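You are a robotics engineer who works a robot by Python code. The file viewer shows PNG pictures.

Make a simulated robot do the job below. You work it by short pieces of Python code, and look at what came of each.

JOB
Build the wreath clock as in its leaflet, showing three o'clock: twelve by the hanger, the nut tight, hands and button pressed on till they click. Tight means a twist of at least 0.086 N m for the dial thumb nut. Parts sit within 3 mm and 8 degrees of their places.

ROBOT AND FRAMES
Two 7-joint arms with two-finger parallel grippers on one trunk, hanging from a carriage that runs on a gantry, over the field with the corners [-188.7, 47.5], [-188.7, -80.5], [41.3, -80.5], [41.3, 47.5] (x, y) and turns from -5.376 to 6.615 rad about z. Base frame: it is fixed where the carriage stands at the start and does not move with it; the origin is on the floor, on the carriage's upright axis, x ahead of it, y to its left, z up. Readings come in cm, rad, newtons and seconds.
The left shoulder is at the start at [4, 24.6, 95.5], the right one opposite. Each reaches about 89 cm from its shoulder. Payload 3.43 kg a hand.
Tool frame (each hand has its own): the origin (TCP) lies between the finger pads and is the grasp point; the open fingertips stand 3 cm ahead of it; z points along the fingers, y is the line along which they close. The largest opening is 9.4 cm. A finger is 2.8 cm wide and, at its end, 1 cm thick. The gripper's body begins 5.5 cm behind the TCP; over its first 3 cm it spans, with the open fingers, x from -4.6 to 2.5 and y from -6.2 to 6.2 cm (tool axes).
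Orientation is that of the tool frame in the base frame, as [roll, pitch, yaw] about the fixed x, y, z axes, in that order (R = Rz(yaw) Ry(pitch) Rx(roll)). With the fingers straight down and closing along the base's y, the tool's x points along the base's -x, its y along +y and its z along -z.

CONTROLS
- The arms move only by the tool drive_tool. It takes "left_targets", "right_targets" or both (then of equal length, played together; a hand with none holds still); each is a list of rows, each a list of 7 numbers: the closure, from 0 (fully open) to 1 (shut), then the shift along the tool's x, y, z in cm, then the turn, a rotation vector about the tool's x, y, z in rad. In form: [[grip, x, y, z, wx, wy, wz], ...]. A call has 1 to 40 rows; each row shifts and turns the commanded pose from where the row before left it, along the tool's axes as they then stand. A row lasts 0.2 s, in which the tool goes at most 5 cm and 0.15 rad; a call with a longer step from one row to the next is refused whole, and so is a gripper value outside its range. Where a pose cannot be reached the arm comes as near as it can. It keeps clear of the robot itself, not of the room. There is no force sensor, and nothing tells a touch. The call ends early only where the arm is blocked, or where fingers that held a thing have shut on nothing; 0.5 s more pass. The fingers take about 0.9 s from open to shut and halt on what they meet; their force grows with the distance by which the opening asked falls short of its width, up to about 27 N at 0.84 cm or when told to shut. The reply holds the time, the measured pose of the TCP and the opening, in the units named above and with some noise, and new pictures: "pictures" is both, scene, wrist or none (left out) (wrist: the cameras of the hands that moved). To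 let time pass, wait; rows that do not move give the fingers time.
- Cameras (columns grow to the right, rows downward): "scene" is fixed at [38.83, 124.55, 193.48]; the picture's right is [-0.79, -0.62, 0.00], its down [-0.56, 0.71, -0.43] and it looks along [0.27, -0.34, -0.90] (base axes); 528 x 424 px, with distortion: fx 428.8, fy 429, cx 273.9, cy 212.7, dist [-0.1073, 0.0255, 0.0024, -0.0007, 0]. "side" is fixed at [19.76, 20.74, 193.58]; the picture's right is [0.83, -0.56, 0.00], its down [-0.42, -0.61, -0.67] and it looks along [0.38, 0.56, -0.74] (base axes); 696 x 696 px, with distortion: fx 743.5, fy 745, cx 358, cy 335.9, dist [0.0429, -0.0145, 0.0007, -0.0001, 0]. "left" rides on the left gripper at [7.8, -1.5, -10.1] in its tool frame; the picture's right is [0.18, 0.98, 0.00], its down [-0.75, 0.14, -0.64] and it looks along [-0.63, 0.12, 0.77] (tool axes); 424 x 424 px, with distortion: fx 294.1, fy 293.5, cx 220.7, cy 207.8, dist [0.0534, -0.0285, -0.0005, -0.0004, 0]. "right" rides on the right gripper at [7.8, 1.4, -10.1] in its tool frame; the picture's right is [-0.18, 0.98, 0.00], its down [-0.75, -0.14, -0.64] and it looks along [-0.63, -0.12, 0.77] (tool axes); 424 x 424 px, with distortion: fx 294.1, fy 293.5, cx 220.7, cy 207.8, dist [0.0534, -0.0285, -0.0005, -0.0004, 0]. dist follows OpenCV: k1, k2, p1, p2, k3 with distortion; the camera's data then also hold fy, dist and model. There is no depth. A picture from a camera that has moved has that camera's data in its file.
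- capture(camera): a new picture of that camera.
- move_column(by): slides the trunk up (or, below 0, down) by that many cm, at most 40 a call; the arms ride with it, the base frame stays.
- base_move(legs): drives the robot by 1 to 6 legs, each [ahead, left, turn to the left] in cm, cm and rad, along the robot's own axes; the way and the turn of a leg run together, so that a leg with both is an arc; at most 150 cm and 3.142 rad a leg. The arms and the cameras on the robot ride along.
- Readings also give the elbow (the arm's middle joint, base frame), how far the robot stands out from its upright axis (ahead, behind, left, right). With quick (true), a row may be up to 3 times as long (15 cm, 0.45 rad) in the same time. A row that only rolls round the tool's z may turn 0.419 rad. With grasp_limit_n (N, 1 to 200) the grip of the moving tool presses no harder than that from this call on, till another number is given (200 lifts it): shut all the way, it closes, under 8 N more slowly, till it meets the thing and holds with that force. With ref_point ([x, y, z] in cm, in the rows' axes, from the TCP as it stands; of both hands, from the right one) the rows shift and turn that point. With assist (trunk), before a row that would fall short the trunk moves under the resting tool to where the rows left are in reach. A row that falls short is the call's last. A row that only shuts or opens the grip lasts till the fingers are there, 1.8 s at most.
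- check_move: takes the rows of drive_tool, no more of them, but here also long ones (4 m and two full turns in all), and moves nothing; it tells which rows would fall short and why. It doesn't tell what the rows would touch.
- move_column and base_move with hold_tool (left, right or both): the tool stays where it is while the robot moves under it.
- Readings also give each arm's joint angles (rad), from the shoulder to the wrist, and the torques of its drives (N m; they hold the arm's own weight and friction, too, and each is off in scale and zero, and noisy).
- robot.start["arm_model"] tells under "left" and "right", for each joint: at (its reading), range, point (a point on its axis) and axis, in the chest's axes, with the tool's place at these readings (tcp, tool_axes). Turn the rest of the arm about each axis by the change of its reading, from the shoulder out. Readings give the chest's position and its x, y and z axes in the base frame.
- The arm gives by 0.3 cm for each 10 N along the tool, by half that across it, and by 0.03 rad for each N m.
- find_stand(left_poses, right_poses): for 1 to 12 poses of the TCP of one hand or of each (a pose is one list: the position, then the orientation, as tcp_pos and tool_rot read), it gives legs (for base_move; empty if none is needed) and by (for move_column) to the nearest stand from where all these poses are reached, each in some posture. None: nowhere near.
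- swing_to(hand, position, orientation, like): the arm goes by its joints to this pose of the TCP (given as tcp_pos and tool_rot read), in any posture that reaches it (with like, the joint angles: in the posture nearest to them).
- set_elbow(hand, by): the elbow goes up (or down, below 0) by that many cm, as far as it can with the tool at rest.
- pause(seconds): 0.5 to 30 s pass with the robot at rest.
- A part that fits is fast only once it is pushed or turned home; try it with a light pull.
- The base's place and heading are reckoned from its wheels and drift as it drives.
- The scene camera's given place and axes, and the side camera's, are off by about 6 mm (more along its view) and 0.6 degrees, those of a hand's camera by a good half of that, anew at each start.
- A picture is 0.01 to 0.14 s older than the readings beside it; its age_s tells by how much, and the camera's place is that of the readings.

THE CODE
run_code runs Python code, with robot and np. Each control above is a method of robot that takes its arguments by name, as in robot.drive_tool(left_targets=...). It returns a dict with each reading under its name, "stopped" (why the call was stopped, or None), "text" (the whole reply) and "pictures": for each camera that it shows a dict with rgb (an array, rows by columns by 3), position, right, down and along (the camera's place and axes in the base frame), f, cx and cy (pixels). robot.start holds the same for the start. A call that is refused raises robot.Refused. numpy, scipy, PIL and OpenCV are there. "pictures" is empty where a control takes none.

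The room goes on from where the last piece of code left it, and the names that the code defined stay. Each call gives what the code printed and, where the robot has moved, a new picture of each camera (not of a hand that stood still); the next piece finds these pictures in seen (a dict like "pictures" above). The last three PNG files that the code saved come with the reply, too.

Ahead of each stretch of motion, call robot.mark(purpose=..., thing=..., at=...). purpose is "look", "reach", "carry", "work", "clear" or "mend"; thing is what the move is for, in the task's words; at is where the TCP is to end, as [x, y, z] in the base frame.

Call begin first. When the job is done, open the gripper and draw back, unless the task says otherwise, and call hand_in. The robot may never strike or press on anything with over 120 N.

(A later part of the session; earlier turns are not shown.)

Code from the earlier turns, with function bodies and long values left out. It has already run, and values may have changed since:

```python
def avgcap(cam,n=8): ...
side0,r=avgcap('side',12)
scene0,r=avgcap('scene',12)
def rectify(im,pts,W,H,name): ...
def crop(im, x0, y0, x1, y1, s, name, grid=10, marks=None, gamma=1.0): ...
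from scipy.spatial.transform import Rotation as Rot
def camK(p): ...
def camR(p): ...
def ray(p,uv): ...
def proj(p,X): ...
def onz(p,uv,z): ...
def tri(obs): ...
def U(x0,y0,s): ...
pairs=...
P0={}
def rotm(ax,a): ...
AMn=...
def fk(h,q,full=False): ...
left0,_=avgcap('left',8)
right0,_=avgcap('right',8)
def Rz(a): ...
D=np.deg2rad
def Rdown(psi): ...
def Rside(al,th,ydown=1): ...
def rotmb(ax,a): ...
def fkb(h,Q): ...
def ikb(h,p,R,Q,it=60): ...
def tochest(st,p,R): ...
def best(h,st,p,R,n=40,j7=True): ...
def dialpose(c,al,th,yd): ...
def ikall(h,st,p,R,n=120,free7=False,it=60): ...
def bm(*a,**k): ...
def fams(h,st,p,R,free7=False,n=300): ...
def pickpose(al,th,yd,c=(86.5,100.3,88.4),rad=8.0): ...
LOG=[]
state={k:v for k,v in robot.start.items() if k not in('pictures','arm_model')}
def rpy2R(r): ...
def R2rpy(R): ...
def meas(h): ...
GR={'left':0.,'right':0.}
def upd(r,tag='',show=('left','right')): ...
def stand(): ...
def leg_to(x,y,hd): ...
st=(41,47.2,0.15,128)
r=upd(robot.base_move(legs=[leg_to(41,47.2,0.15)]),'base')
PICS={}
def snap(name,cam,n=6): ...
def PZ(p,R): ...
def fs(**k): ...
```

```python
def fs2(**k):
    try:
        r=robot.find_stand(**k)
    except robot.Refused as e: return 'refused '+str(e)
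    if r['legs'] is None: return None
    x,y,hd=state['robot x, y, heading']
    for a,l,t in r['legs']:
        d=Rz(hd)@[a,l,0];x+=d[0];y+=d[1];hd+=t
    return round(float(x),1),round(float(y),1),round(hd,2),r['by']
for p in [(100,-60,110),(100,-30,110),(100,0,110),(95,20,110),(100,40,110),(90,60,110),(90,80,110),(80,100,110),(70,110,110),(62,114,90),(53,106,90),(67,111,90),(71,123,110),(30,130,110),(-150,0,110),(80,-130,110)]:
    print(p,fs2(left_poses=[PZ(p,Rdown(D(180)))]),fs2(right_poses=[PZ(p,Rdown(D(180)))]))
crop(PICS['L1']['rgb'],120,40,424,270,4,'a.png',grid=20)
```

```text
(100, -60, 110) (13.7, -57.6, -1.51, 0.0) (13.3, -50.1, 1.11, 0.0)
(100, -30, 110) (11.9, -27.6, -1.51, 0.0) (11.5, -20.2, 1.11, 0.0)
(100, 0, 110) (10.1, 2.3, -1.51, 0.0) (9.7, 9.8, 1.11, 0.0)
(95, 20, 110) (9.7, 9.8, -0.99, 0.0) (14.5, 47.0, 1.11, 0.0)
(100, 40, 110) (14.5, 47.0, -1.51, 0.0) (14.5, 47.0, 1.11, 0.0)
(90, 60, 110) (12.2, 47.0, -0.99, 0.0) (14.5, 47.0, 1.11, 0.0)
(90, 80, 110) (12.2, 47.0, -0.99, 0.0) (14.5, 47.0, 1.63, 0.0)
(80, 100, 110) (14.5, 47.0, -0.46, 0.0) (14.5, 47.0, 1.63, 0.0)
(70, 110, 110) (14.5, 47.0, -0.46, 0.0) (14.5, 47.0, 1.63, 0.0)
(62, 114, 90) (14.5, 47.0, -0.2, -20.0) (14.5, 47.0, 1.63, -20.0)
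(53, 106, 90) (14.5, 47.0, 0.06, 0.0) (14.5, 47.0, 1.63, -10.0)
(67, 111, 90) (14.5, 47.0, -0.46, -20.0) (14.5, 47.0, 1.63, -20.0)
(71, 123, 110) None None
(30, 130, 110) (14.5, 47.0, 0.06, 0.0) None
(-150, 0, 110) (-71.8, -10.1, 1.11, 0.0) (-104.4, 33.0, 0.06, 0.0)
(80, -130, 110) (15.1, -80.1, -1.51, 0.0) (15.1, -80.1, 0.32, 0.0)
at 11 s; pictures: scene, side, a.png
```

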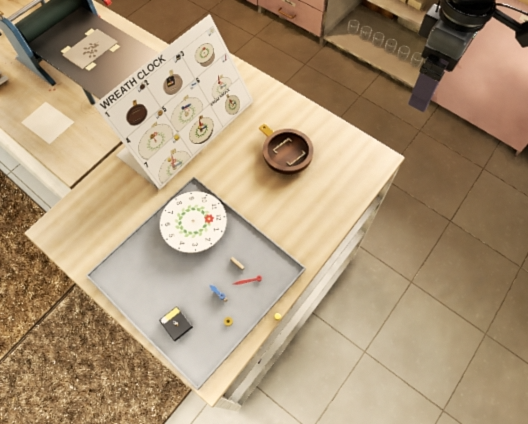

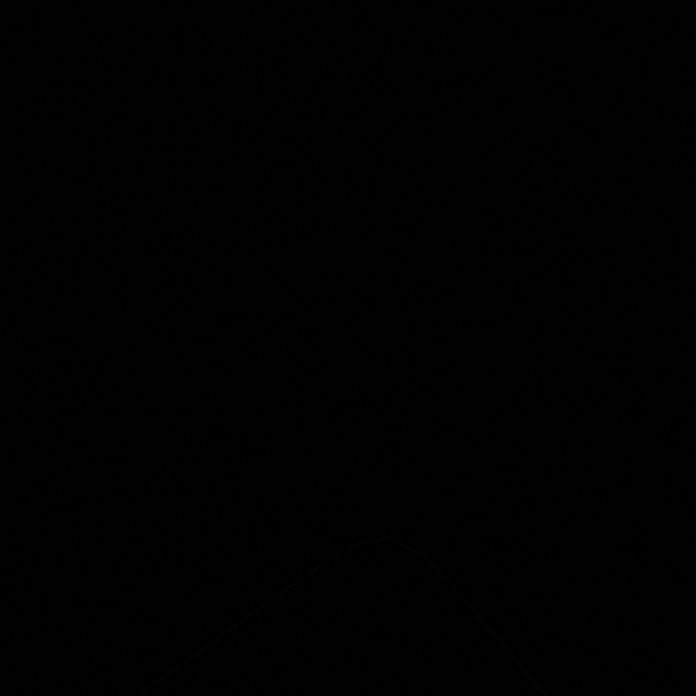

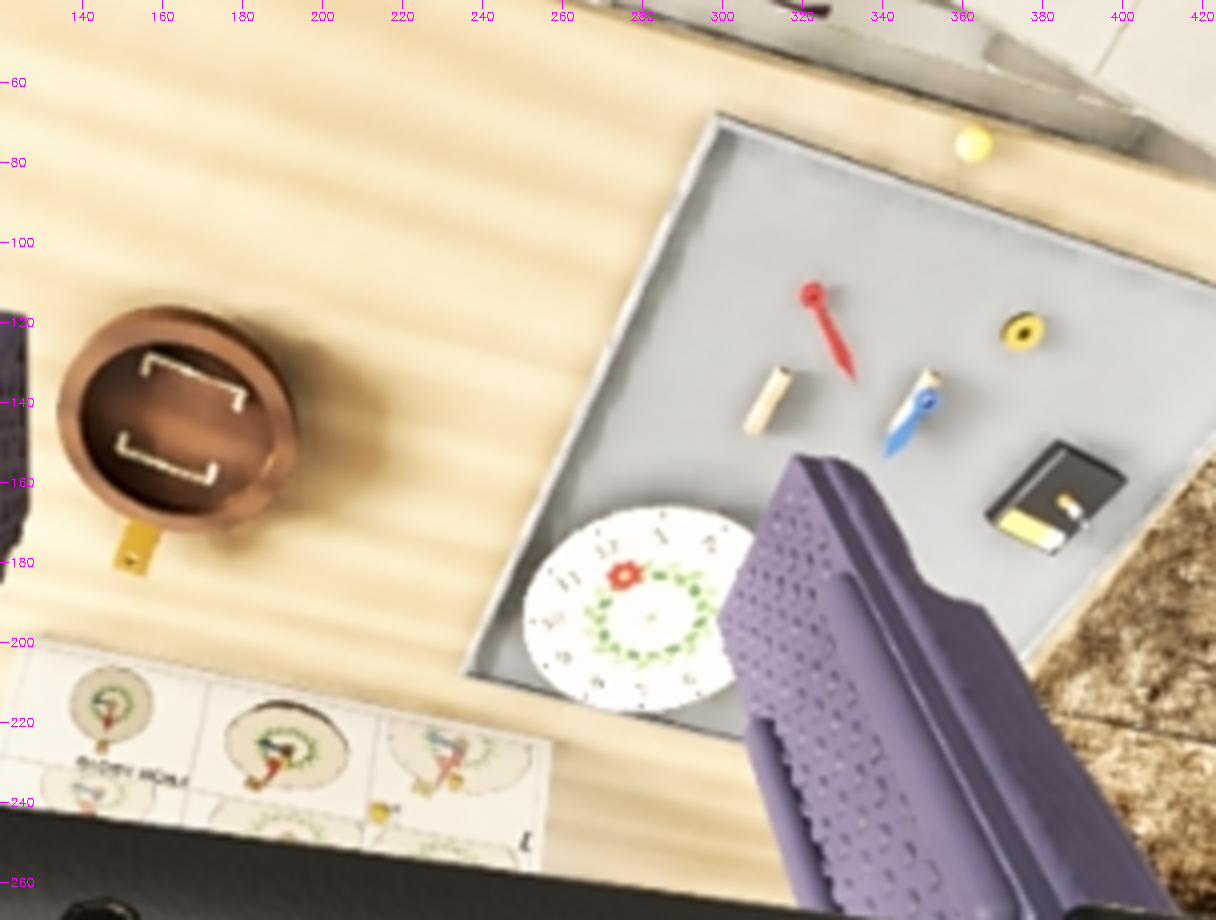

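```python
la=U(120,40,4);L1=PICS['L1']
obsL1={'nut':la(1023,333),'hourhub':la(928,401),'hourtip':la(885,459),'minhub':la(813,295),'mintip':la(856,383),'button':la(976,146),'flower':la(625,575),'dialc':la(651,617),'hanghole':la(131,559),'br1':la(213,484),'br2':la(119,450),'br3':la(148,354),'br4':la(244,391),'mv1':la(1127,481),'mv2':la(1065,449),'mv3':la(994,522),'mv4':la(1057,556)}
for k,uv in obsL1.items():
    print(k,P0[k],tri([(L1,uv),(side0,pairs[k][1])]),tri([(L1,uv),(scene0,pairs[k][0])]))
BX,BY=16.3,47.2
def Rtilt(psi,t): return Rdown(psi)@rotm([0,1,0],t)   # t>0: fingers lean toward camera side (wrist away from it)
for hd in(-1.2,-0.9,-0.6,-0.45,-0.2,0.0,0.2):
    for z in(104,112,120,128):
        st=(BX,BY,hd,z)
        print((hd,z),'mv',[bm('left',st,(71.5,123,89.5),Rtilt(D(170),D(-t)),free7=True) for t in(0,12,24)],'case',[bm('left',st,(80,65.5,90),Rtilt(D(-10),D(-t)),free7=True) for t in(0,12,24)],
          'nut,hour,min,but',[bm('left',st,p,Rdown(D(180)),free7=True) for p in((61.7,114.6,89.5),(67,110.8,90.5),(62.7,101.3,89.5),(53,106,89))],
          'Rnear',bm('right',st,*dialpose((80,65.5,86),D(45),D(30),1),free7=True))
```

```text
nut [ 61.722 114.652  87.292] (array([ 60.007, 109.594,  93.094]), [0.201, 0.201]) (array([ 61.751, 114.58 ,  85.358]), [0.397, 0.397])
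hourhub [ 66.909 110.812  88.229] (array([ 65.096, 106.734,  93.068]), [0.355, 0.355]) (array([ 66.948, 110.684,  86.458]), [0.29, 0.29])
hourtip [ 71.49  110.607  87.586] (array([ 69.753, 106.996,  91.865]), [0.442, 0.442]) (array([ 71.555, 110.483,  85.88 ]), [0.363, 0.363])
minhub [ 62.688 101.324  87.082] (array([61.413, 98.208, 91.269]), [0.327, 0.327]) (array([ 62.698, 101.012,  85.101]), [0.315, 0.315])
mintip [ 67.219 106.814  86.637] (array([ 65.677, 103.174,  91.206]), [0.288, 0.288]) (array([ 67.386, 106.582,  84.706]), [0.443, 0.443])
button [ 52.902 106.059  87.069] (array([ 52.076, 102.545,  91.484]), [0.134, 0.134]) (array([ 52.764, 105.848,  85.14 ]), [0.29, 0.29])
flower [83.51  97.142 88.576] (array([82.284, 95.222, 91.049]), [0.49, 0.49]) (array([83.837, 96.762, 86.916]), [0.423, 0.423])
dialc [ 86.521 100.281  88.603] (array([85.22 , 98.273, 91.051]), [0.512, 0.512]) (array([86.895, 99.941, 86.939]), [0.428, 0.428])
hanghole [91.15  63.709 87.826] (array([89.954, 62.759, 89.825]), [0.509, 0.509]) (array([91.893, 62.49 , 85.687]), [0.414, 0.414])
br1 [84.247 68.04  87.065] (array([83.517, 67.25 , 88.6  ]), [0.496, 0.496]) (array([84.551, 67.247, 85.412]), [0.34, 0.34])
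br2 [83.18  61.823 86.992] (array([82.379, 61.073, 88.694]), [0.446, 0.446]) (array([83.614, 60.789, 85.153]), [0.371, 0.371])
br3 [76.078 63.069 86.88 ] (array([75.241, 62.204, 88.89 ]), [0.436, 0.436]) (array([76.49 , 61.9  , 84.719]), [0.354, 0.354])
br4 [76.964 69.232 87.183] (array([76.007, 68.19 , 89.315]), [0.448, 0.448]) (array([77.375, 68.209, 85.057]), [0.324, 0.324])
mv1 [ 68.771 126.352  88.181] (array([ 65.741, 118.586,  96.026]), [0.236, 0.236]) (array([ 68.917, 126.462,  86.417]), [0.527, 0.527])
mv2 [ 67.727 121.123  88.322] (array([ 64.94 , 114.202,  95.677]), [0.307, 0.307]) (array([ 67.838, 121.158,  86.337]), [0.469, 0.469])
mv3 [ 74.167 119.983  87.981] (array([ 71.417, 114.501,  93.82 ]), [0.538, 0.538]) (array([ 74.237, 120.008,  86.117]), [0.301, 0.301])
mv4 [ 75.186 125.224  88.111] (array([ 72.907, 120.144,  93.25 ]), [0.416, 0.416]) (array([ 75.246, 125.302,  86.734]), [0.458, 0.458])
(-1.2, 104) mv [-1, -1, -1] case [0.45, 0.43, 0.46] nut,hour,min,but [0.12, 0.17, -1, 0.0] Rnear -1
(-1.2, 112) mv [-1, -1, -1] case [0.5, 0.54, 0.57] nut,hour,min,but [0.11, 0.13, 0.0, 0.13] Rnear -1
(-1.2, 120) mv [-1, -1, -1] case [0.54, 0.6, 0.63] nut,hour,min,but [0.16, 0.17, 0.17, 0.21] Rnear -1
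(-1.2, 128) mv [-1, -1, -1] case [0.62, 0.63, 0.61] nut,hour,min,but [0.14, 0.15, 0.33, 0.37] Rnear -1
(-0.9, 104) mv [-1, -1, 0.31] case [0.54, 0.54, 0.55] nut,hour,min,but [0.19, 0.24, 0.26, 0.07] Rnear -1
(-0.9, 112) mv [-1, -1, 0.24] case [0.53, 0.53, 0.51] nut,hour,min,but [0.23, 0.29, 0.4, 0.13] Rnear -1
(-0.9, 120) mv [-1, -1, -1] case [0.57, 0.54, 0.47] nut,hour,min,but [0.23, 0.33, 0.51, 0.19] Rnear -1
(-0.9, 128) mv [-1, -1, -1] case [0.68, 0.59, 0.39] nut,hour,min,but [0.32, 0.3, 0.65, 0.34] Rnear -1
(-0.6, 104) mv [0.48, 0.58, 0.54] case [0.33, 0.28, 0.3] nut,hour,min,but [0.31, 0.33, 0.42, 0.39] Rnear 0.03
(-0.6, 112) mv [0.49, 0.66, 0.62] case [0.36, 0.37, 0.23] nut,hour,min,but [0.44, 0.45, 0.5, 0.41] Rnear 0.03
(-0.6, 120) mv [0.27, 0.44, 0.43] case [0.46, 0.41, 0.29] nut,hour,min,but [0.55, 0.58, 0.67, 0.55] Rnear 0.02
(-0.6, 128) mv [-1, -1, 0.38] case [0.36, 0.29, 0.13] nut,hour,min,but [0.7, 0.65, 0.6, 0.57] Rnear -1
(-0.45, 104) mv [0.53, 0.61, 0.61] case [0.27, 0.23, 0.08] nut,hour,min,but [0.38, 0.46, 0.4, 0.48] Rnear 0.21
(-0.45, 112) mv [0.51, 0.69, 0.71] case [0.31, 0.29, 0.15] nut,hour,min,but [0.53, 0.42, 0.61, 0.52] Rnear 0.22
(-0.45, 120) mv [0.38, 0.63, 0.75] case [0.27, 0.3, 0.19] nut,hour,min,but [0.67, 0.66, 0.65, 0.64] Rnear 0.21
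(-0.45, 128) mv [-1, 0.31, 0.52] case [0.36, 0.35, 0.19] nut,hour,min,but [0.73, 0.7, 0.64, 0.62] Rnear 0.17
(-0.2, 104) mv [0.23, 0.39, 0.57] case [0.17, 0.0, -1] nut,hour,min,but [0.49, 0.43, 0.46, 0.47] Rnear 0.52
(-0.2, 112) mv [0.28, 0.34, 0.52] case [0.17, 0.06, -1] nut,hour,min,but [0.58, 0.53, 0.56, 0.63] Rnear 0.51
(-0.2, 120) mv [-1, 0.46, 0.49] case [0.3, 0.23, -1] nut,hour,min,but [0.59, 0.48, 0.51, 0.58] Rnear 0.51
(-0.2, 128) mv [-1, -1, 0.42] case [0.36, 0.26, 0.0] nut,hour,min,but [0.42, 0.36, 0.5, 0.68] Rnear 0.48
(0.0, 104) mv [-1, 0.14, 0.36] case [0.19, -1, -1] nut,hour,min,but [0.41, 0.36, 0.44, 0.49] Rnear 0.74
(0.0, 112) mv [-1, 0.14, 0.47] case [0.22, -1, -1] nut,hour,min,but [0.43, 0.27, 0.39, 0.5] Rnear 0.77
(0.0, 120) mv [-1, -1, 0.44] case [0.28, 0.0, 0.09] nut,hour,min,but [0.41, 0.36, 0.41, 0.45] Rnear 0.76
(0.0, 128) mv [-1, -1, -1] case [0.29, 0.3, -1] nut,hour,min,but [0.34, 0.35, 0.39, 0.39] Rnear 0.72
(0.2, 104) mv [-1, -1, -1] case [0.0, 0.05, -1] nut,hour,min,but [0.19, 0.05, 0.28, 0.38] Rnear 0.56
(0.2, 112) mv [-1, -1, -1] case [0.09, 0.15, -1] nut,hour,min,but [0.14, 0.14, 0.31, 0.36] Rnear 0.59
(0.2, 120) mv [-1, -1, -1] case [0.18, 0.14, -1] nut,hour,min,but [0.3, 0.27, 0.31, 0.37] Rnear 0.68
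(0.2, 128) mv [-1, -1, -1] case [0.23, -1, -1] nut,hour,min,but [0.45, 0.45, 0.35, 0.33] Rnear 0.82
at 11 s; pictures: none, as the robot has not moved
```

```python
for hd in(0.3,0.6,0.9,1.2,1.5,1.8,2.1):
    for z in(108,116,124,132):
        st=(BX,BY,hd,z)
        print((hd,z),'Rpick',[bm('right',st,*pickpose(D(al),D(25),1),free7=True,n=80) for al in(-40,-25,-10,5)],
         'Rplace',[bm('right',st,*dialpose((80,65.5,89.5),D(al+124),D(9),1),free7=True,n=80) for al in(-40,-25,-10,5)],
         'Lnear',bm('left',st,*dialpose((75,69,92),D(-15),D(40),1),free7=True,n=80))
for hd in(-2.4,-2.0,-1.6,-1.2,-0.8,-0.45):
    for z in(112,124,136):
        st=(BX,BY,hd,z)
        print((hd,z),'Lpick',[bm('left',st,*pickpose(D(al),D(25),1),free7=True,n=80) for al in(-55,-45,-30)],
         'Lplace',[bm('left',st,*dialpose((80,65.5,89.5),D(al+124),D(9),1),free7=True,n=80) for al in(-55,-45,-30)])
```

```text
(0.3, 108) Rpick [-1, -1, -1, -1] Rplace [0.88, 1.08, 0.62, -1] Lnear 0.45
(0.3, 116) Rpick [-1, -1, -1, -1] Rplace [1.02, 1.04, 0.42, -1] Lnear 0.45
(0.3, 124) Rpick [-1, -1, -1, -1] Rplace [1.15, 0.88, -1, -1] Lnear 0.51
(0.3, 132) Rpick [-1, -1, -1, -1] Rplace [1.02, 0.43, -1, -1] Lnear 0.63
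(0.6, 108) Rpick [-1, -1, -1, -1] Rplace [0.62, 0.94, 0.84, 0.35] Lnear 0.72
(0.6, 116) Rpick [-1, -1, -1, -1] Rplace [0.75, 1.05, 0.79, 0.22] Lnear 0.72
(0.6, 124) Rpick [-1, -1, -1, -1] Rplace [0.92, 1.13, 0.69, -1] Lnear 0.76
(0.6, 132) Rpick [-1, -1, -1, -1] Rplace [1.14, 1.0, 0.14, -1] Lnear 0.8
(0.9, 108) Rpick [-1, -1, -1, 0.44] Rplace [0.48, 0.75, 0.87, 0.48] Lnear 0.42
(0.9, 116) Rpick [-1, -1, -1, 0.37] Rplace [0.61, 0.87, 0.86, 0.45] Lnear 0.43
(0.9, 124) Rpick [-1, -1, -1, -1] Rplace [0.77, 1.02, 0.8, 0.36] Lnear 0.43
(0.9, 132) Rpick [-1, -1, -1, -1] Rplace [0.94, 1.06, 0.67, -1] Lnear 0.41
(1.2, 108) Rpick [-1, -1, 0.33, 0.04] Rplace [0.38, 0.46, 0.58, 0.47] Lnear 0.06
(1.2, 116) Rpick [-1, -1, 0.42, 0.35] Rplace [0.4, 0.49, 0.35, 0.39] Lnear 0.06
(1.2, 124) Rpick [-1, -1, -1, 0.58] Rplace [0.47, 0.32, 0.42, 0.4] Lnear 0.05
(1.2, 132) Rpick [-1, -1, -1, 0.65] Rplace [0.51, 0.44, 0.65, 0.25] Lnear 0.03
(1.5, 108) Rpick [-1, 0.43, 0.11, 0.08] Rplace [0.13, 0.14, 0.16, 0.35] Lnear -1
(1.5, 116) Rpick [-1, 0.4, 0.18, 0.22] Rplace [0.07, 0.14, 0.24, 0.34] Lnear -1
(1.5, 124) Rpick [-1, -1, 0.32, 0.33] Rplace [0.32, 0.21, 0.27, 0.17] Lnear -1
(1.5, 132) Rpick [-1, -1, 0.48, 0.53] Rplace [0.31, 0.15, 0.35, 0.16] Lnear -1
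(1.8, 108) Rpick [0.55, 0.45, 0.34, 0.25] Rplace [-1, -1, 0.06, 0.08] Lnear -1
(1.8, 116) Rpick [0.37, 0.5, 0.31, 0.26] Rplace [0.0, -1, 0.14, 0.15] Lnear -1
(1.8, 124) Rpick [-1, 0.58, 0.37, 0.3] Rplace [0.21, 0.0, 0.06, 0.01] Lnear -1
(1.8, 132) Rpick [-1, 0.46, 0.42, 0.44] Rplace [0.22, 0.07, 0.17, -1] Lnear -1
(2.1, 108) Rpick [0.73, 0.69, 0.58, 0.51] Rplace [-1, -1, -1, -1] Lnear -1
(2.1, 116) Rpick [0.66, 0.72, 0.55, 0.52] Rplace [0.0, -1, -1, -1] Lnear -1
(2.1, 124) Rpick [0.39, 0.75, 0.59, 0.5] Rplace [0.07, -1, -1, -1] Lnear -1
(2.1, 132) Rpick [-1, 0.6, 0.6, 0.49] Rplace [0.06, 0.15, -1, -1] Lnear -1
(-2.4, 112) Lpick [-1, -1, -1] Lplace [0.58, 0.74, 0.72]
(-2.4, 124) Lpick [-1, -1, -1] Lplace [0.65, 0.62, 0.53]
(-2.4, 136) Lpick [-1, -1, -1] Lplace [0.69, 0.63, 0.51]
(-2.0, 112) Lpick [-1, -1, -1] Lplace [0.34, 0.48, 0.74]
(-2.0, 124) Lpick [-1, -1, -1] Lplace [0.39, 0.45, 0.48]
(-2.0, 136) Lpick [-1, -1, -1] Lplace [0.42, 0.3, 0.31]
(-1.6, 112) Lpick [-1, -1, -1] Lplace [0.21, 0.36, 0.61]
(-1.6, 124) Lpick [-1, -1, -1] Lplace [0.36, 0.5, 0.5]
(-1.6, 136) Lpick [-1, -1, -1] Lplace [0.34, 0.45, 0.35]
(-1.2, 112) Lpick [-1, -1, 0.03] Lplace [0.18, 0.19, 0.36]
(-1.2, 124) Lpick [-1, -1, -1] Lplace [0.18, 0.25, 0.42]
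(-1.2, 136) Lpick [-1, -1, -1] Lplace [0.2, 0.29, 0.46]
(-0.8, 112) Lpick [-1, 0.44, 0.21] Lplace [-1, -1, 0.12]
(-0.8, 124) Lpick [-1, -1, 0.22] Lplace [-1, 0.02, 0.19]
(-0.8, 136) Lpick [-1, -1, 0.31] Lplace [0.02, 0.13, 0.37]
(-0.45, 112) Lpick [0.37, 0.55, 0.58] Lplace [-1, -1, 0.07]
(-0.45, 124) Lpick [-1, 0.54, 0.4] Lplace [-1, -1, 0.13]
(-0.45, 136) Lpick [-1, -1, 0.64] Lplace [0.01, 0.18, -1]
at 11 s; pictures: none, as the robot has not moved
```

```python
st=(BX,BY,-0.48,114)
for nm,p,R in [('mvpre',(65,115,103),Rtilt(D(170),D(-8))),('mv',(71.5,123,88),Rtilt(D(170),D(-8))),('mv0',(71.5,123,88),Rtilt(D(170),0)),('mv0up',(70,121,95),Rtilt(D(170),0)),('casepre',(80.5,64.5,96),Rtilt(D(-10),D(-8))),('case',(80.5,64.5,88),Rtilt(D(-10),D(-8))),('case180',(80.5,64.5,90),Rtilt(D(170),0)),('nut',(61.7,114.6,87.5),Rdown(D(180))),('button',(53,106,87),Rdown(D(180)))]:
    print(nm);fams('left',st,p,R,True)
print('dialpick');fams('left',st,*pickpose(D(-45),D(25),1,c=(86.8,100,86.6)),True)
for hd in(-1.6,-1.9):
    print('dialplace');fams('left',(BX,BY,hd,114),*dialpose((80.5,64.5,87.7),D(79),D(9),1),True)
for al in(20,35,50):
    print('Rnear',al);fams('right',(BX,BY,-0.35,114),*dialpose((80.5,64.5,84),D(al),D(30),1),True)
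```

```text
mvpre
      [ 0.46  2.23 -1.1   1.21 -1.11  0.78  1.25] 0.33 [ 38.  96. 131.]
      [2.69 0.82 1.39 1.2  1.14 0.77 2.74] 0.28 [ 51.  87. 133.]
      [-0.49  2.31 -1.77  1.18  1.21  0.73  2.78] 0.25 [ 52.  87. 132.]
      [ 0.06  2.41 -1.4   1.38 -0.08  0.98  1.93] 0.16 [ 42.  90. 137.]
mv
      [-0.27  1.82 -1.19  0.68  0.07  1.08  2.02] 0.64 [ 49.  96. 119.]
      [2.59 1.44 1.96 0.41 0.72 1.12 2.61] 0.38 [ 49.  96. 115.]
      [ 0.55  1.2   1.07  0.43  0.71 -1.64 -1.8 ] 0.37 [ 52.  93. 106.]
      [ 0.2   1.25  1.53  0.39 -0.74 -1.61 -0.51] 0.35 [ 48.  96. 107.]
      [ 2.78  1.39  2.33  0.54 -0.57  1.09  1.48] 0.19 [ 50.  96. 117.]
mv0
      [-0.69  1.8  -0.88  0.53  0.02  1.21  2.04] 0.47 [ 51.  95. 117.]
      [2.43 1.36 2.22 0.51 0.22 1.22 2.21] 0.35 [ 51.  95. 116.]
      [ 0.32  1.26  1.28  0.38 -0.47 -1.66 -0.71] 0.34 [ 49.  95. 107.]
      [ 0.66  1.25  0.86  0.29  0.55 -1.62 -1.6 ] 0.26 [ 52.  93. 109.]
      [ 0.87  1.45 -2.52  0.05  0.53  1.43  2.5 ] 0.01 [ 49.  96. 108.]
mv0up
      [-0.33  1.94 -0.92  0.68 -0.76  1.15  1.39] 0.63 [ 51.  94. 123.]
      [-0.44  1.94 -1.42  0.65  0.81  1.15  2.69] 0.61 [ 50.  94. 122.]
      [2.69 1.27 1.71 0.51 0.97 1.18 2.85] 0.28 [ 50.  95. 120.]
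      [ 2.75  1.23  2.31  0.61 -0.86  1.16  1.3 ] 0.22 [ 51.  94. 122.]
      [ 1.01  1.31  0.34  0.25  1.11 -1.8  -2.11] 0.2 [ 54.  93. 112.]
casepre
      [ 2.17 -0.08  2.19  1.54  1.1   0.74  0.48] 0.32 [ 57.  54. 132.]
      [-0.76  2.38  0.43  1.52 -1.21  0.68 -0.76] 0.19 [ 59.  78. 131.]
      [ 2.27  0.86 -2.46  1.47 -1.41  0.56 -0.85] 0.06 [ 60.  80. 127.]
case
      [ 2.03 -0.06  2.26  1.54  0.99  0.61  0.43] 0.31 [ 59.  53. 127.]
      [-0.92  2.34  0.46  1.52 -1.08  0.57 -0.7 ] 0.23 [ 61.  78. 127.]
      [ 2.12  0.88 -2.47  1.48 -1.24  0.48 -0.78] 0.09 [ 61.  80. 124.]
case180
      [-0.81  2.25  0.48  1.66 -1.08  0.4   2.49] 0.32 [ 59.  81. 127.]
      [ 2.13 -0.11  2.27  1.69  0.88  0.49 -2.82] 0.29 [ 57.  52. 130.]
      [ 2.17  1.01 -2.37  1.62 -1.28  0.29  2.4 ] 0.19 [ 60.  83. 123.]
nut
      [2.33 0.95 1.65 1.33 0.93 0.57 2.74] 0.53 [ 56.  87. 126.]
      [ 0.61  2.07 -1.39  1.32 -0.96  0.56  1.53] 0.5 [ 39.  98. 125.]
      [-0.17  2.19 -1.42  1.44  0.06  0.75  2.18] 0.37 [ 48.  92. 131.]
      [-0.93  2.18 -1.5   1.29  1.06  0.5   2.82] 0.22 [ 57.  87. 124.]
button
      [2.36 0.74 1.59 1.88 0.83 0.35 2.44] 0.61 [ 57.  82. 130.]
      [ 1.14  2.34 -1.55  1.83 -1.21  0.21  1.59] 0.23 [ 26. 100. 123.]
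      [ 0.05  2.39 -1.53  1.92 -0.09  0.47  2.04] 0.17 [ 42.  90. 137.]
      [-0.91  2.4  -1.55  1.86  0.96  0.31  2.49] 0.17 [ 59.  81. 128.]
dialpick
      [-0.69  1.4   0.48  0.5  -1.01  1.24  1.94] 0.45 [ 46.  97. 109.]
      [-0.56  1.35 -0.24  0.47  1.04  1.26 -2.57] 0.42 [ 45.  97. 105.]
      [ 1.89  1.85 -2.26  0.82 -0.42  1.19  2.48] 0.31 [ 41.  99. 110.]
      [ 0.33  1.42 -0.68  0.23 -1.14  1.43  1.79] 0.2 [ 51.  95. 108.]
      [ 0.78  1.27  1.75  0.08  1.13 -1.74 -1.35] 0.04 [ 51.  95. 109.]
dialplace
      [1.13 0.16 1.96 2.07 0.48 0.48 0.72] 0.45 [48. 13. 99.]
      [ 1.72  0.54  2.36  2.06 -0.53  0.47  0.36] 0.21 [ 59.  14. 116.]
      [-0.97  2.18 -0.65  2.   -1.24  0.28  0.15] 0.18 [ 69.  25. 122.]
dialplace
      [ 2.27  1.19  2.    1.98 -0.92  0.22  0.16] 0.53 [ 66.  17. 119.]
      [-0.68  1.92 -1.25  1.97 -1.01  0.19  0.13] 0.45 [ 67.  19. 120.]
      [1.02 0.63 2.23 2.02 0.33 0.34 0.64] 0.33 [52.  8. 99.]
      [ 0.33  1.92 -1.92  1.92 -1.41  0.02  0.02] 0.05 [ 71.  28. 122.]
Rnear 20
      [ 1.05 -0.21 -1.46  1.4  -0.28 -1.02 -0.19] 0.19 [42. 23. 98.]
Rnear 35
      [ 1.2  -0.09 -1.52  1.42 -0.41 -0.65 -0.09] 0.31 [ 43.  18. 102.]
Rnear 50
      [ 1.28 -0.04 -1.55  1.33 -0.44 -0.25 -0.19] 0.36 [ 44.  16. 104.]
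at 11 s; pictures: none, as the robot has not moved
```

```python
robot.mark(purpose='reach',thing='clock movement',at=[71.5,123,88])
r=upd(robot.base_move(legs=[leg_to(16.0,47.1,-0.48)]),'base',show=());print(state['robot x, y, heading'],state['chest position'])
if r['stopped'] is None:
    r=upd(robot.move_column(by=-15),'col');print(state['robot x, y, heading'],state['chest position'])
```

```text
base t 12.7 stopped: None
[16.11, 46.72, -0.479] [15.98, 46.68, 127.95]
col t 15.0 stopped: None
   left [70.58, 77.03, 130.56] [-3.141, 0.0, 2.667] w 9.4 q [2.655, -0.045, 2.155, 1.271, -1.459, 1.998, 0.771] tau [13.49, -5.45, -5.6, -5.5, -0.36, -0.36, -0.17]
   right [53.39, 35.04, 128.59] [3.141, 0.002, 2.668] w 9.41 q [2.56, -0.091, -2.201, 1.079, 1.438, 1.984, -0.84] tau [13.82, 6.96, 3.83, -6.73, 0.11, -0.29, 0.02]
[16.12, 46.76, -0.481] [15.98, 46.77, 113.04]
at 15 s; pictures: scene, right, left, side
```

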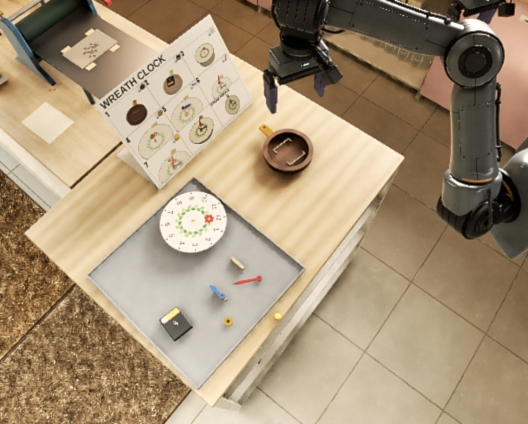

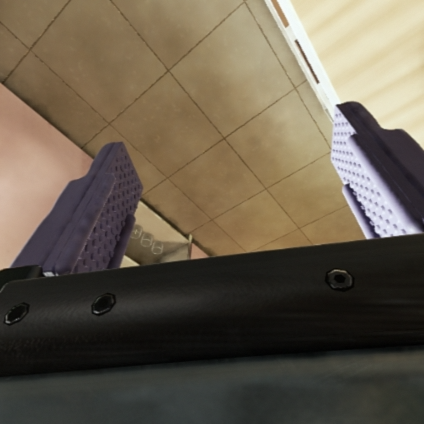

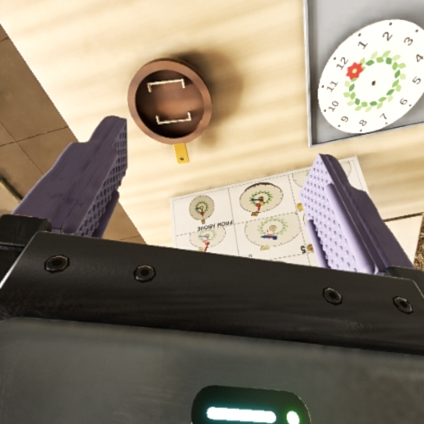

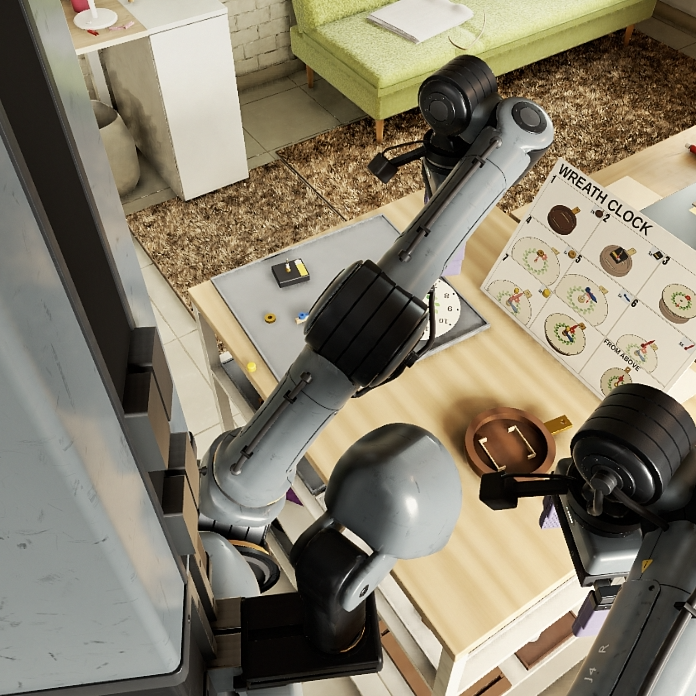

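```python
from scipy.interpolate import PchipInterpolator
snap('L2','left');snap('S2','scene');snap('D2','side')
CMD={h:meas(h) for h in('left','right')}
def path(p0,R0,g0,wps,v=4.0,w=0.13,nmin=2,n=None,ease=True):
    # wps: list of (p,R,grip); smooth curve through them, eased
    P=[np.array(p0,float)]+[np.array(a[0],float) for a in wps];Rs=[R0]+[a[1] for a in wps];G=[g0]+[a[2] for a in wps]
    rv=[Rot.from_matrix(Rs[i].T@Rs[i+1]).as_rotvec() for i in range(len(wps))]
    d=[max(np.linalg.norm(P[i+1]-P[i])/v,np.linalg.norm(rv[i])/w,1e-3) for i in range(len(wps))]
    T=np.r_[0,np.cumsum(d)];f=PchipInterpolator(T,np.array(P))
    def at(t):
        i=min(np.searchsorted(T,t,'right')-1,len(d)-1);u=(t-T[i])/d[i]
        return f(t),Rs[i]@Rot.from_rotvec(rv[i]*u).as_matrix(),G[i]+(G[i+1]-G[i])*u
    N=n or max(nmin,int(np.ceil(T[-1])))
    while True:
        k=np.arange(N)+.5;sp=np.minimum(1,np.minimum(k,N-k)/2.0) if ease else np.ones(N);s=np.cumsum(sp)/sp.sum()
        out=[at(x*T[-1]) for x in s];rows=torows(p0,R0,out);a=np.array(rows)
        if n or(np.linalg.norm(a[:,1:4],axis=1).max()<=min(4.95,v*1.2) and np.linalg.norm(a[:,4:],axis=1).max()<=w*1.12): return out
        N+=1
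def torows(p,R,poses):
    rows=[]
    for p1,R1,g in poses:
        rows.append([float(np.clip(g,0,1))]+[float(x) for x in np.r_[R.T@(p1-p),Rot.from_matrix(R.T@R1).as_rotvec()]]);p,R=p1,R1
    return rows
def gw(w): return float(np.clip(1-w/9.4,0,1))
def err(h):
    p,R=meas(h);return p-CMD[h][0],Rot.from_matrix(R@CMD[h][1].T).as_rotvec()
def drive(tag='',quiet=False,**k):
    args={};hs=[]
    for h in('left','right'):
        if h in k: ps=k.pop(h);args[h+'_targets']=torows(*CMD[h],ps);hs.append((h,ps))
    r=robot.drive_tool(**args,**k)
    upd(r,tag,show=() if quiet else [h for h,_ in hs])
    for h,ps in hs:
        CMD[h]=(np.array(ps[-1][0],float),ps[-1][1]);GR[h]=ps[-1][2]
        print('   err',h,*err(h))
    if r['stopped']:
        print(r['text'])
        if 'measured one' in r['stopped']:
            for h in CMD: CMD[h]=meas(h)
    return r
def go(h,wps,tag='',v=4.0,w=0.13,nmin=2,**k):
    return drive(tag,**{h:path(*CMD[h],GR[h],wps,v,w,nmin)},**k)
def chk(h,wps):
    try: print(robot.check_move(**{h+'_targets':torows(*CMD[h],[(np.array(a[0],float),a[1],0) for a in wps])})['text'])
    except robot.Refused as e: print('refused',e)
T8=D(-8)
W=[((63,112,106),Rtilt(D(170),T8)),((69.5,121,95),Rtilt(D(170),T8)),((71.3,123.3,88),Rtilt(D(170),T8)),((70,120,97),Rtilt(D(170),T8)),((72,100,99),Rtilt(D(110),T8)),((76,82,99),Rtilt(D(50),T8)),((80.5,64.5,96),Rtilt(D(-10),T8)),((80.5,64.5,87.5),Rtilt(D(-10),T8))]
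chk('left',W)
W0=[(p,R@rotm([0,1,0],-T8)) for p,R in W];chk('left',W0)
crop(PICS['L2']['rgb'],110,0,424,270,4,'a.png',grid=20)
```

```text
left hand would fall short: row 1, 2, 3, 4, 5, 6, 7 (row 1: joint 1, 3, 5 at its end (1 is at the shoulder); short by 41.0 cm and 0.314 rad; another posture of the arm reaches the last pose; with assist the robot looks for a place from which the rows are in reach)
left hand would fall short: row 1, 2, 3, 4, 5, 6 (row 1: joint 1, 3 at its end (1 is at the shoulder); short by 41.0 cm and 0.279 rad; another posture of the arm reaches the last pose; with assist the robot looks for a place from which the rows are in reach)
at 15 s; pictures: scene, side, a.png
```

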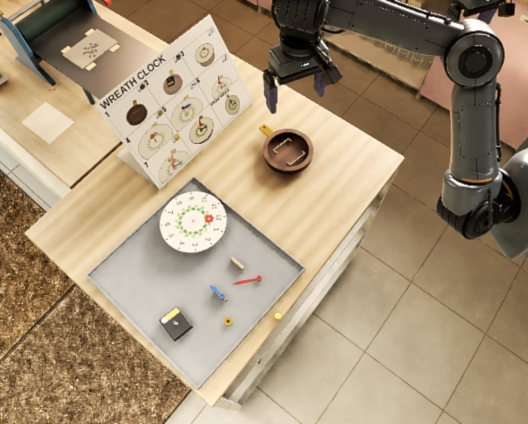

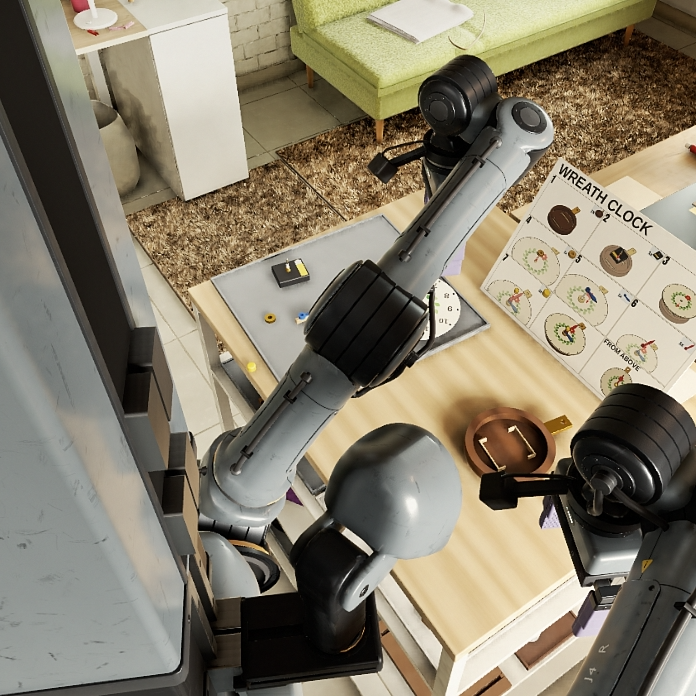

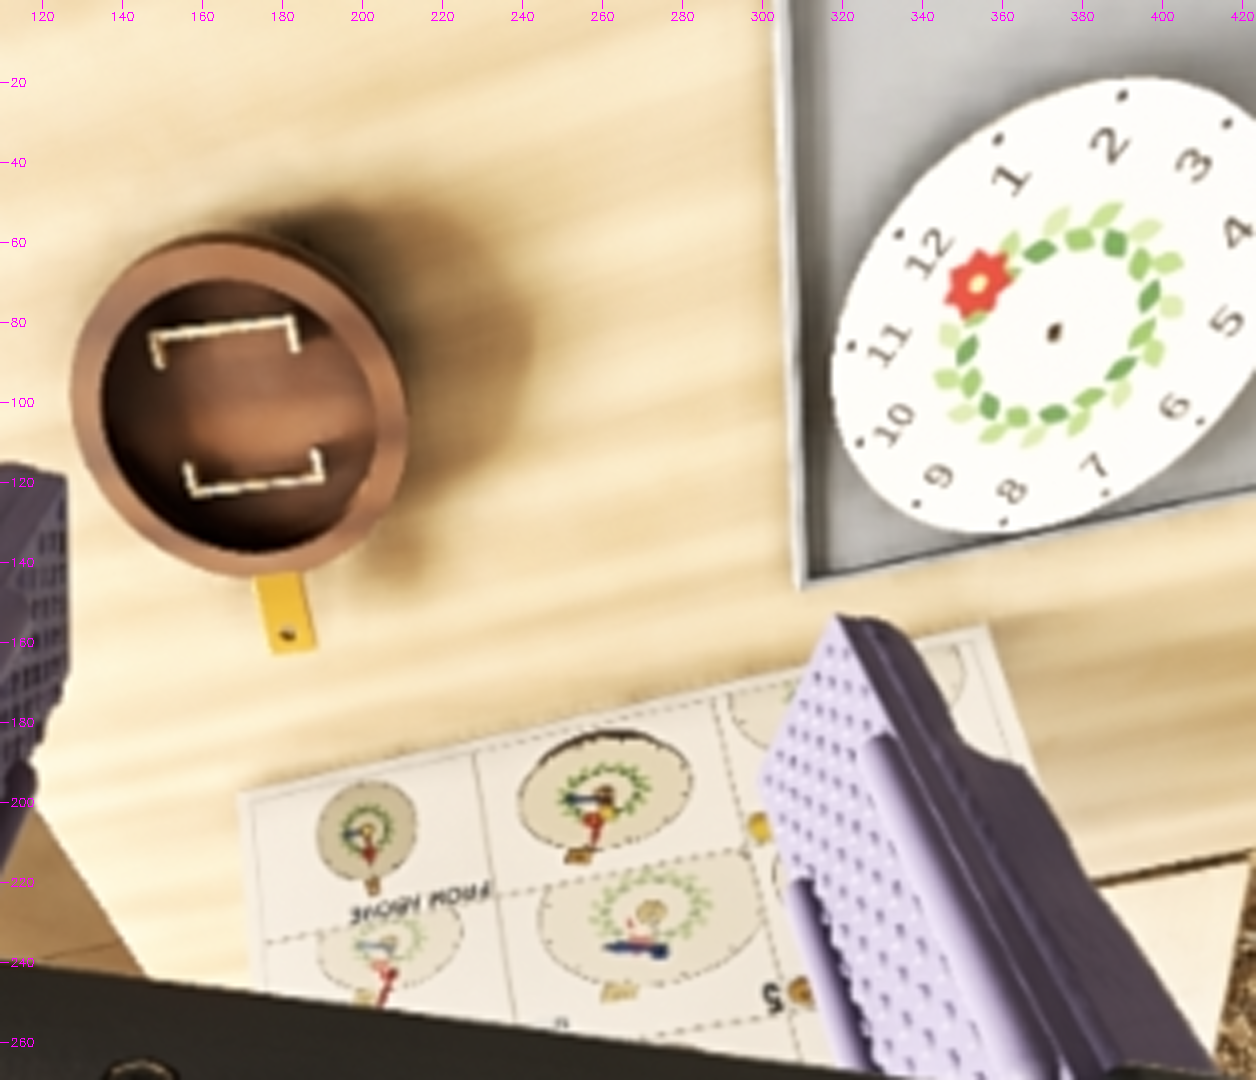

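```python
def track(h,st,q,wps,gain=0.0,show=True):
    rng=AMn[h]['rng'];q=np.array(q,float);M=Rz(st[2]);o=np.array([st[0],st[1],st[3]])
    p,R=fk(h,q);p=M@p+o;R=M@R;worst=0
    for wp in wps:
        emax=0;mm=9
        for p1,R1,_ in path(p,R,0,[(wp[0],wp[1],0)],v=1.0,w=0.04,ease=False):
            pc,Rc=tochest(st,p1,R1)
            for it in range(6):
                pp,RR,P,A=fk(h,q,True);e=np.r_[(pc-pp)/30,Rot.from_matrix(Rc@RR.T).as_rotvec()]
                J=np.c_[np.cross(A,pp-P)/30,A].T;wt=np.ones(7)
                lo=q-rng[:,0];hi=rng[:,1]-q;g=gain*(np.maximum(0,.5-lo)-np.maximum(0,.5-hi))*(it<2)
                for _ in range(3):
                    Jw=J*wt;Pi=Jw.T@np.linalg.inv(Jw@Jw.T+1e-4*np.eye(6));dq=Pi@e+(np.eye(7)-Pi@Jw)@(g*wt)
                    bad=((q+dq<rng[:,0])|(q+dq>rng[:,1]))&(wt>0)
                    if not bad.any():break
                    wt[bad]=0
                q=np.clip(q+dq*min(1,.2/max(1e-9,np.abs(dq).max())),rng[:,0],rng[:,1])
            emax=max(emax,np.linalg.norm(e));mm=min(mm,np.minimum(q-rng[:,0],rng[:,1]-q).min())
        p,R=np.array(wp[0],float),wp[1];worst=max(worst,emax)
        if show: print('  ',np.round(p,1),np.round(q,2),'err %.3f margin %.2f'%(emax,mm))
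    return q,worst
st=stand()
pk=pickpose(D(-45),D(25),1,c=(86.8,100,86.6))
W=[((63,113,102),Rtilt(D(170),T8))]+W[1:]
WW=W+[((80.5,64.5,98),Rtilt(D(-10),T8)),((76,90,104),Rtilt(D(-100),T8)),(pk[0]+[-4,4,5],pk[1]),pk]
for q0 in([2.69,0.82,1.39,1.2,1.14,0.77,2.74],[0.2,2.23,-1.1,1.21,-0.9,0.78,1.25]):
    Q,e,_=ikb('left',*tochest(st,*W[0]),np.array([q0]));print(Q,e)
    for gain in(0,0.2):
        print(gain);track('left',st,Q[0],WW[1:],gain)
```

```text
[[2.641 0.761 1.36  1.331 1.162 0.701 2.681]] [0.]
0
   [ 69.5 121.   95. ] [2.85 1.21 1.55 0.65 0.97 1.02 2.78] err 0.000 margin 0.12
   [ 71.3 123.3  88. ] [2.67 1.45 1.95 0.38 0.64 1.18 2.53] err 0.000 margin 0.12
   [ 70. 120.  97.] [2.82 1.2  1.52 0.6  1.12 1.01 2.93] err 0.000 margin 0.07
   [ 72. 100.  99.] [2.21 0.61 1.56 1.34 1.47 0.53 2.02] err 0.000 margin 0.00
   [76. 82. 99.] [2.1  0.18 1.73 1.56 1.46 0.58 1.24] err 0.000 margin 0.00
   [80.5 64.5 96. ] [ 1.98 -0.14  1.88  1.44  1.47  0.55  0.64] err 0.000 margin 0.00
   [80.5 64.5 87.5] [ 1.84 -0.14  1.94  1.45  1.35  0.42  0.6 ] err 0.000 margin 0.01
   [80.5 64.5 98. ] [ 2.04 -0.13  1.92  1.44  1.45  0.61  0.65] err 0.000 margin 0.01
   [ 76.  90. 104.] [ 2.01  0.17  1.45  1.55  1.47  0.44 -1.5 ] err 0.000 margin 0.00
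   [ 75.2 111.6  92.9] [ 2.9   1.37  1.61  0.79  1.47  0.35 -2.31] err 0.243 margin 0.00
   [ 79.2 107.6  87.9] [ 2.9   1.56  1.82  0.59  1.47  0.52 -2.27] err 0.226 margin 0.00
0.2
   [ 69.5 121.   95. ] [2.87 1.17 1.58 0.73 0.85 1.03 2.67] err 0.000 margin 0.10
   [ 71.3 123.3  88. ] [2.71 1.43 1.91 0.42 0.6  1.17 2.49] err 0.000 margin 0.10
   [ 70. 120.  97.] [2.87 1.1  1.6  0.8  0.82 1.04 2.65] err 0.000 margin 0.09
   [ 72. 100.  99.] [2.49 0.59 1.73 1.46 1.05 0.78 1.82] err 0.000 margin 0.12
   [76. 82. 99.] [2.38 0.23 2.   1.66 1.   0.81 1.04] err 0.000 margin 0.42
   [80.5 64.5 96. ] [ 2.21 -0.05  2.23  1.54  1.05  0.78  0.45] err 0.000 margin 0.34
   [80.5 64.5 87.5] [ 2.03 -0.05  2.24  1.53  1.01  0.61  0.43] err 0.000 margin 0.33
   [80.5 64.5 98. ] [ 2.25 -0.05  2.22  1.53  1.07  0.82  0.47] err 0.000 margin 0.34
   [ 76.  90. 104.] [ 2.31  0.15  1.75  1.65  1.01  0.69 -1.69] err 0.000 margin 0.35
   [ 75.2 111.6  92.9] [ 2.92  1.36  1.6   0.81  1.46  0.36 -2.32] err 0.245 margin 0.01
   [ 79.2 107.6  87.9] [ 2.92  1.55  1.81  0.61  1.46  0.52 -2.28] err 0.229 margin 0.01
[[ 0.473  2.335 -1.175  1.381 -0.968  0.788  1.377]] [0.]
0
   [ 69.5 121.   95. ] [ 0.04  1.95 -1.08  0.76 -0.79  1.04  1.33] err 0.000 margin 0.26
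   [ 71.3 123.3  88. ] [-0.37  1.76 -0.88  0.52 -0.45  1.14  1.57] err 0.000 margin 0.48
   [ 70. 120.  97.] [ 0.03  2.   -1.04  0.79 -0.84  1.04  1.32] err 0.000 margin 0.51
   [ 72. 100.  99.] [ 0.1   2.32 -0.9   1.52 -0.7   0.88  0.8 ] err 0.000 margin 0.24
   [76. 82. 99.] [-0.24  2.52 -0.53  1.72 -0.49  0.92  0.27] err 0.000 margin 0.05
   [80.5 64.5 96. ] [-0.63  2.56  0.1   1.58 -0.84  0.85 -0.59] err 0.000 margin 0.00
   [80.5 64.5 87.5] [-0.81  2.51  0.15  1.58 -0.74  0.7  -0.53] err 0.000 margin 0.01
   [80.5 64.5 98. ] [-0.61  2.56  0.12  1.57 -0.9   0.88 -0.63] err 0.000 margin 0.00
   [ 76.  90. 104.] [-0.14  2.56 -0.58  1.69 -0.75  0.77 -2.58] err 0.000 margin 0.00
   [ 75.2 111.6  92.9] [ 1.57  1.89 -2.22  0.76  0.52  1.34 -3.  ] err 0.000 margin 0.00
   [ 79.2 107.6  87.9] [ 1.83  1.8  -2.55  0.76  0.56  1.21 -3.  ] err 0.000 margin 0.00
0.2
   [ 69.5 121.   95. ] [ 0.04  1.94 -1.05  0.73 -0.84  1.03  1.29] err 0.000 margin 0.26
   [ 71.3 123.3  88. ] [-0.38  1.76 -0.86  0.51 -0.47  1.14  1.56] err 0.000 margin 0.47
   [ 70. 120.  97.] [ 0.03  1.99 -1.02  0.77 -0.88  1.03  1.29] err 0.000 margin 0.50
   [ 72. 100.  99.] [ 0.19  2.25 -0.83  1.48 -0.93  0.82  0.66] err 0.000 margin 0.32
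   [76. 82. 99.] [-0.15  2.28 -0.29  1.65 -1.03  0.8  -0.  ] err 0.000 margin 0.29
   [80.5 64.5 96. ] [-0.68  2.46  0.28  1.54 -1.07  0.77 -0.71] err 0.000 margin 0.11
   [80.5 64.5 87.5] [-0.88  2.38  0.37  1.53 -1.01  0.61 -0.68] err 0.000 margin 0.12
   [80.5 64.5 98. ] [-0.67  2.45  0.32  1.51 -1.16  0.78 -0.77] err 0.000 margin 0.12
   [ 76.  90. 104.] [-0.06  2.4  -0.43  1.64 -1.07  0.66 -2.74] err 0.000 margin 0.12
   [ 75.2 111.6  92.9] [ 1.67  1.86 -2.35  0.69  0.69  1.36 -2.85] err 0.000 margin 0.01
   [ 79.2 107.6  87.9] [ 1.83  1.8  -2.55  0.76  0.56  1.21 -3.  ] err 0.000 margin 0.00
at 15 s; pictures: none, as the robot has not moved
```

```python
def swing(h,p,R,like=None,tag='swing'):
    k=dict(hand=h,position=[float(x) for x in p],orientation=[float(x) for x in R2rpy(R)])
    if like is not None:k['like']=[float(x) for x in like]
    r=robot.swing_to(**k);upd(r,tag,show=(h,));CMD[h]=(np.array(p,float),R) if not r['stopped'] else meas(h);print('   err',*err(h));return r
robot.mark(purpose='reach',thing='clock movement',at=[71.3,123.3,88])
r=swing('left',*W[0],like=[0.3,2.3,-1.1,1.38,-0.95,0.79,1.38]);print(r['text'])
snap('L3','left');crop(PICS['L3']['rgb'],0,0,424,290,3,'a.png',grid=20)
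```

```text
swing t 21.7 stopped: None
   left [62.93, 113.04, 101.96] [-3.14, 0.14, 2.968] w 9.4 q [0.459, 2.327, -1.157, 1.374, -0.972, 0.794, 1.377] tau [-0.02, 20.22, 7.92, -4.54, -0.13, -0.3, -0.08]
   err [-0.07  0.04 -0.04] [-0.002 -0.     0.001]
t: 21.7
left_tcp_pos: [62.93, 113.04, 101.96]
left_tool_rot: [-3.14, 0.14, 2.968]
left_width: 9.4
left_joint angles: [0.459, 2.327, -1.157, 1.374, -0.972, 0.794, 1.377]
left_joint torques: [-0.02, 20.22, 7.92, -4.54, -0.13, -0.3, -0.08]
left_elbow: [35.5, 94.37, 132.33]
right_tcp_pos: [53.4, 35.04, 128.55]
right_tool_rot: [3.141, 0.002, 2.668]
right_width: 9.41
right_joint angles: [2.562, -0.091, -2.204, 1.079, 1.435, 1.981, -0.846]
right_joint torques: [14.38, 7.44, 3.9, -7.09, 0.02, -0.19, -0.03]
right_elbow: [28.5, 18.94, 140.07]
trunk travel left (down, up): [-52.3, 25.8]
robot x, y, heading: [16.12, 46.76, -0.481]
stands out: [49.6, 12.5, 86.8, 31.1]
chest position: [16.04, 46.72, 112.97]
chest axes: [[0.8897, -0.4565, 0.0001], [0.4565, 0.8897, 0.0], [0.0, 0.0001, 1.0]]
at 22 s; pictures: scene, left, side, a.png
```

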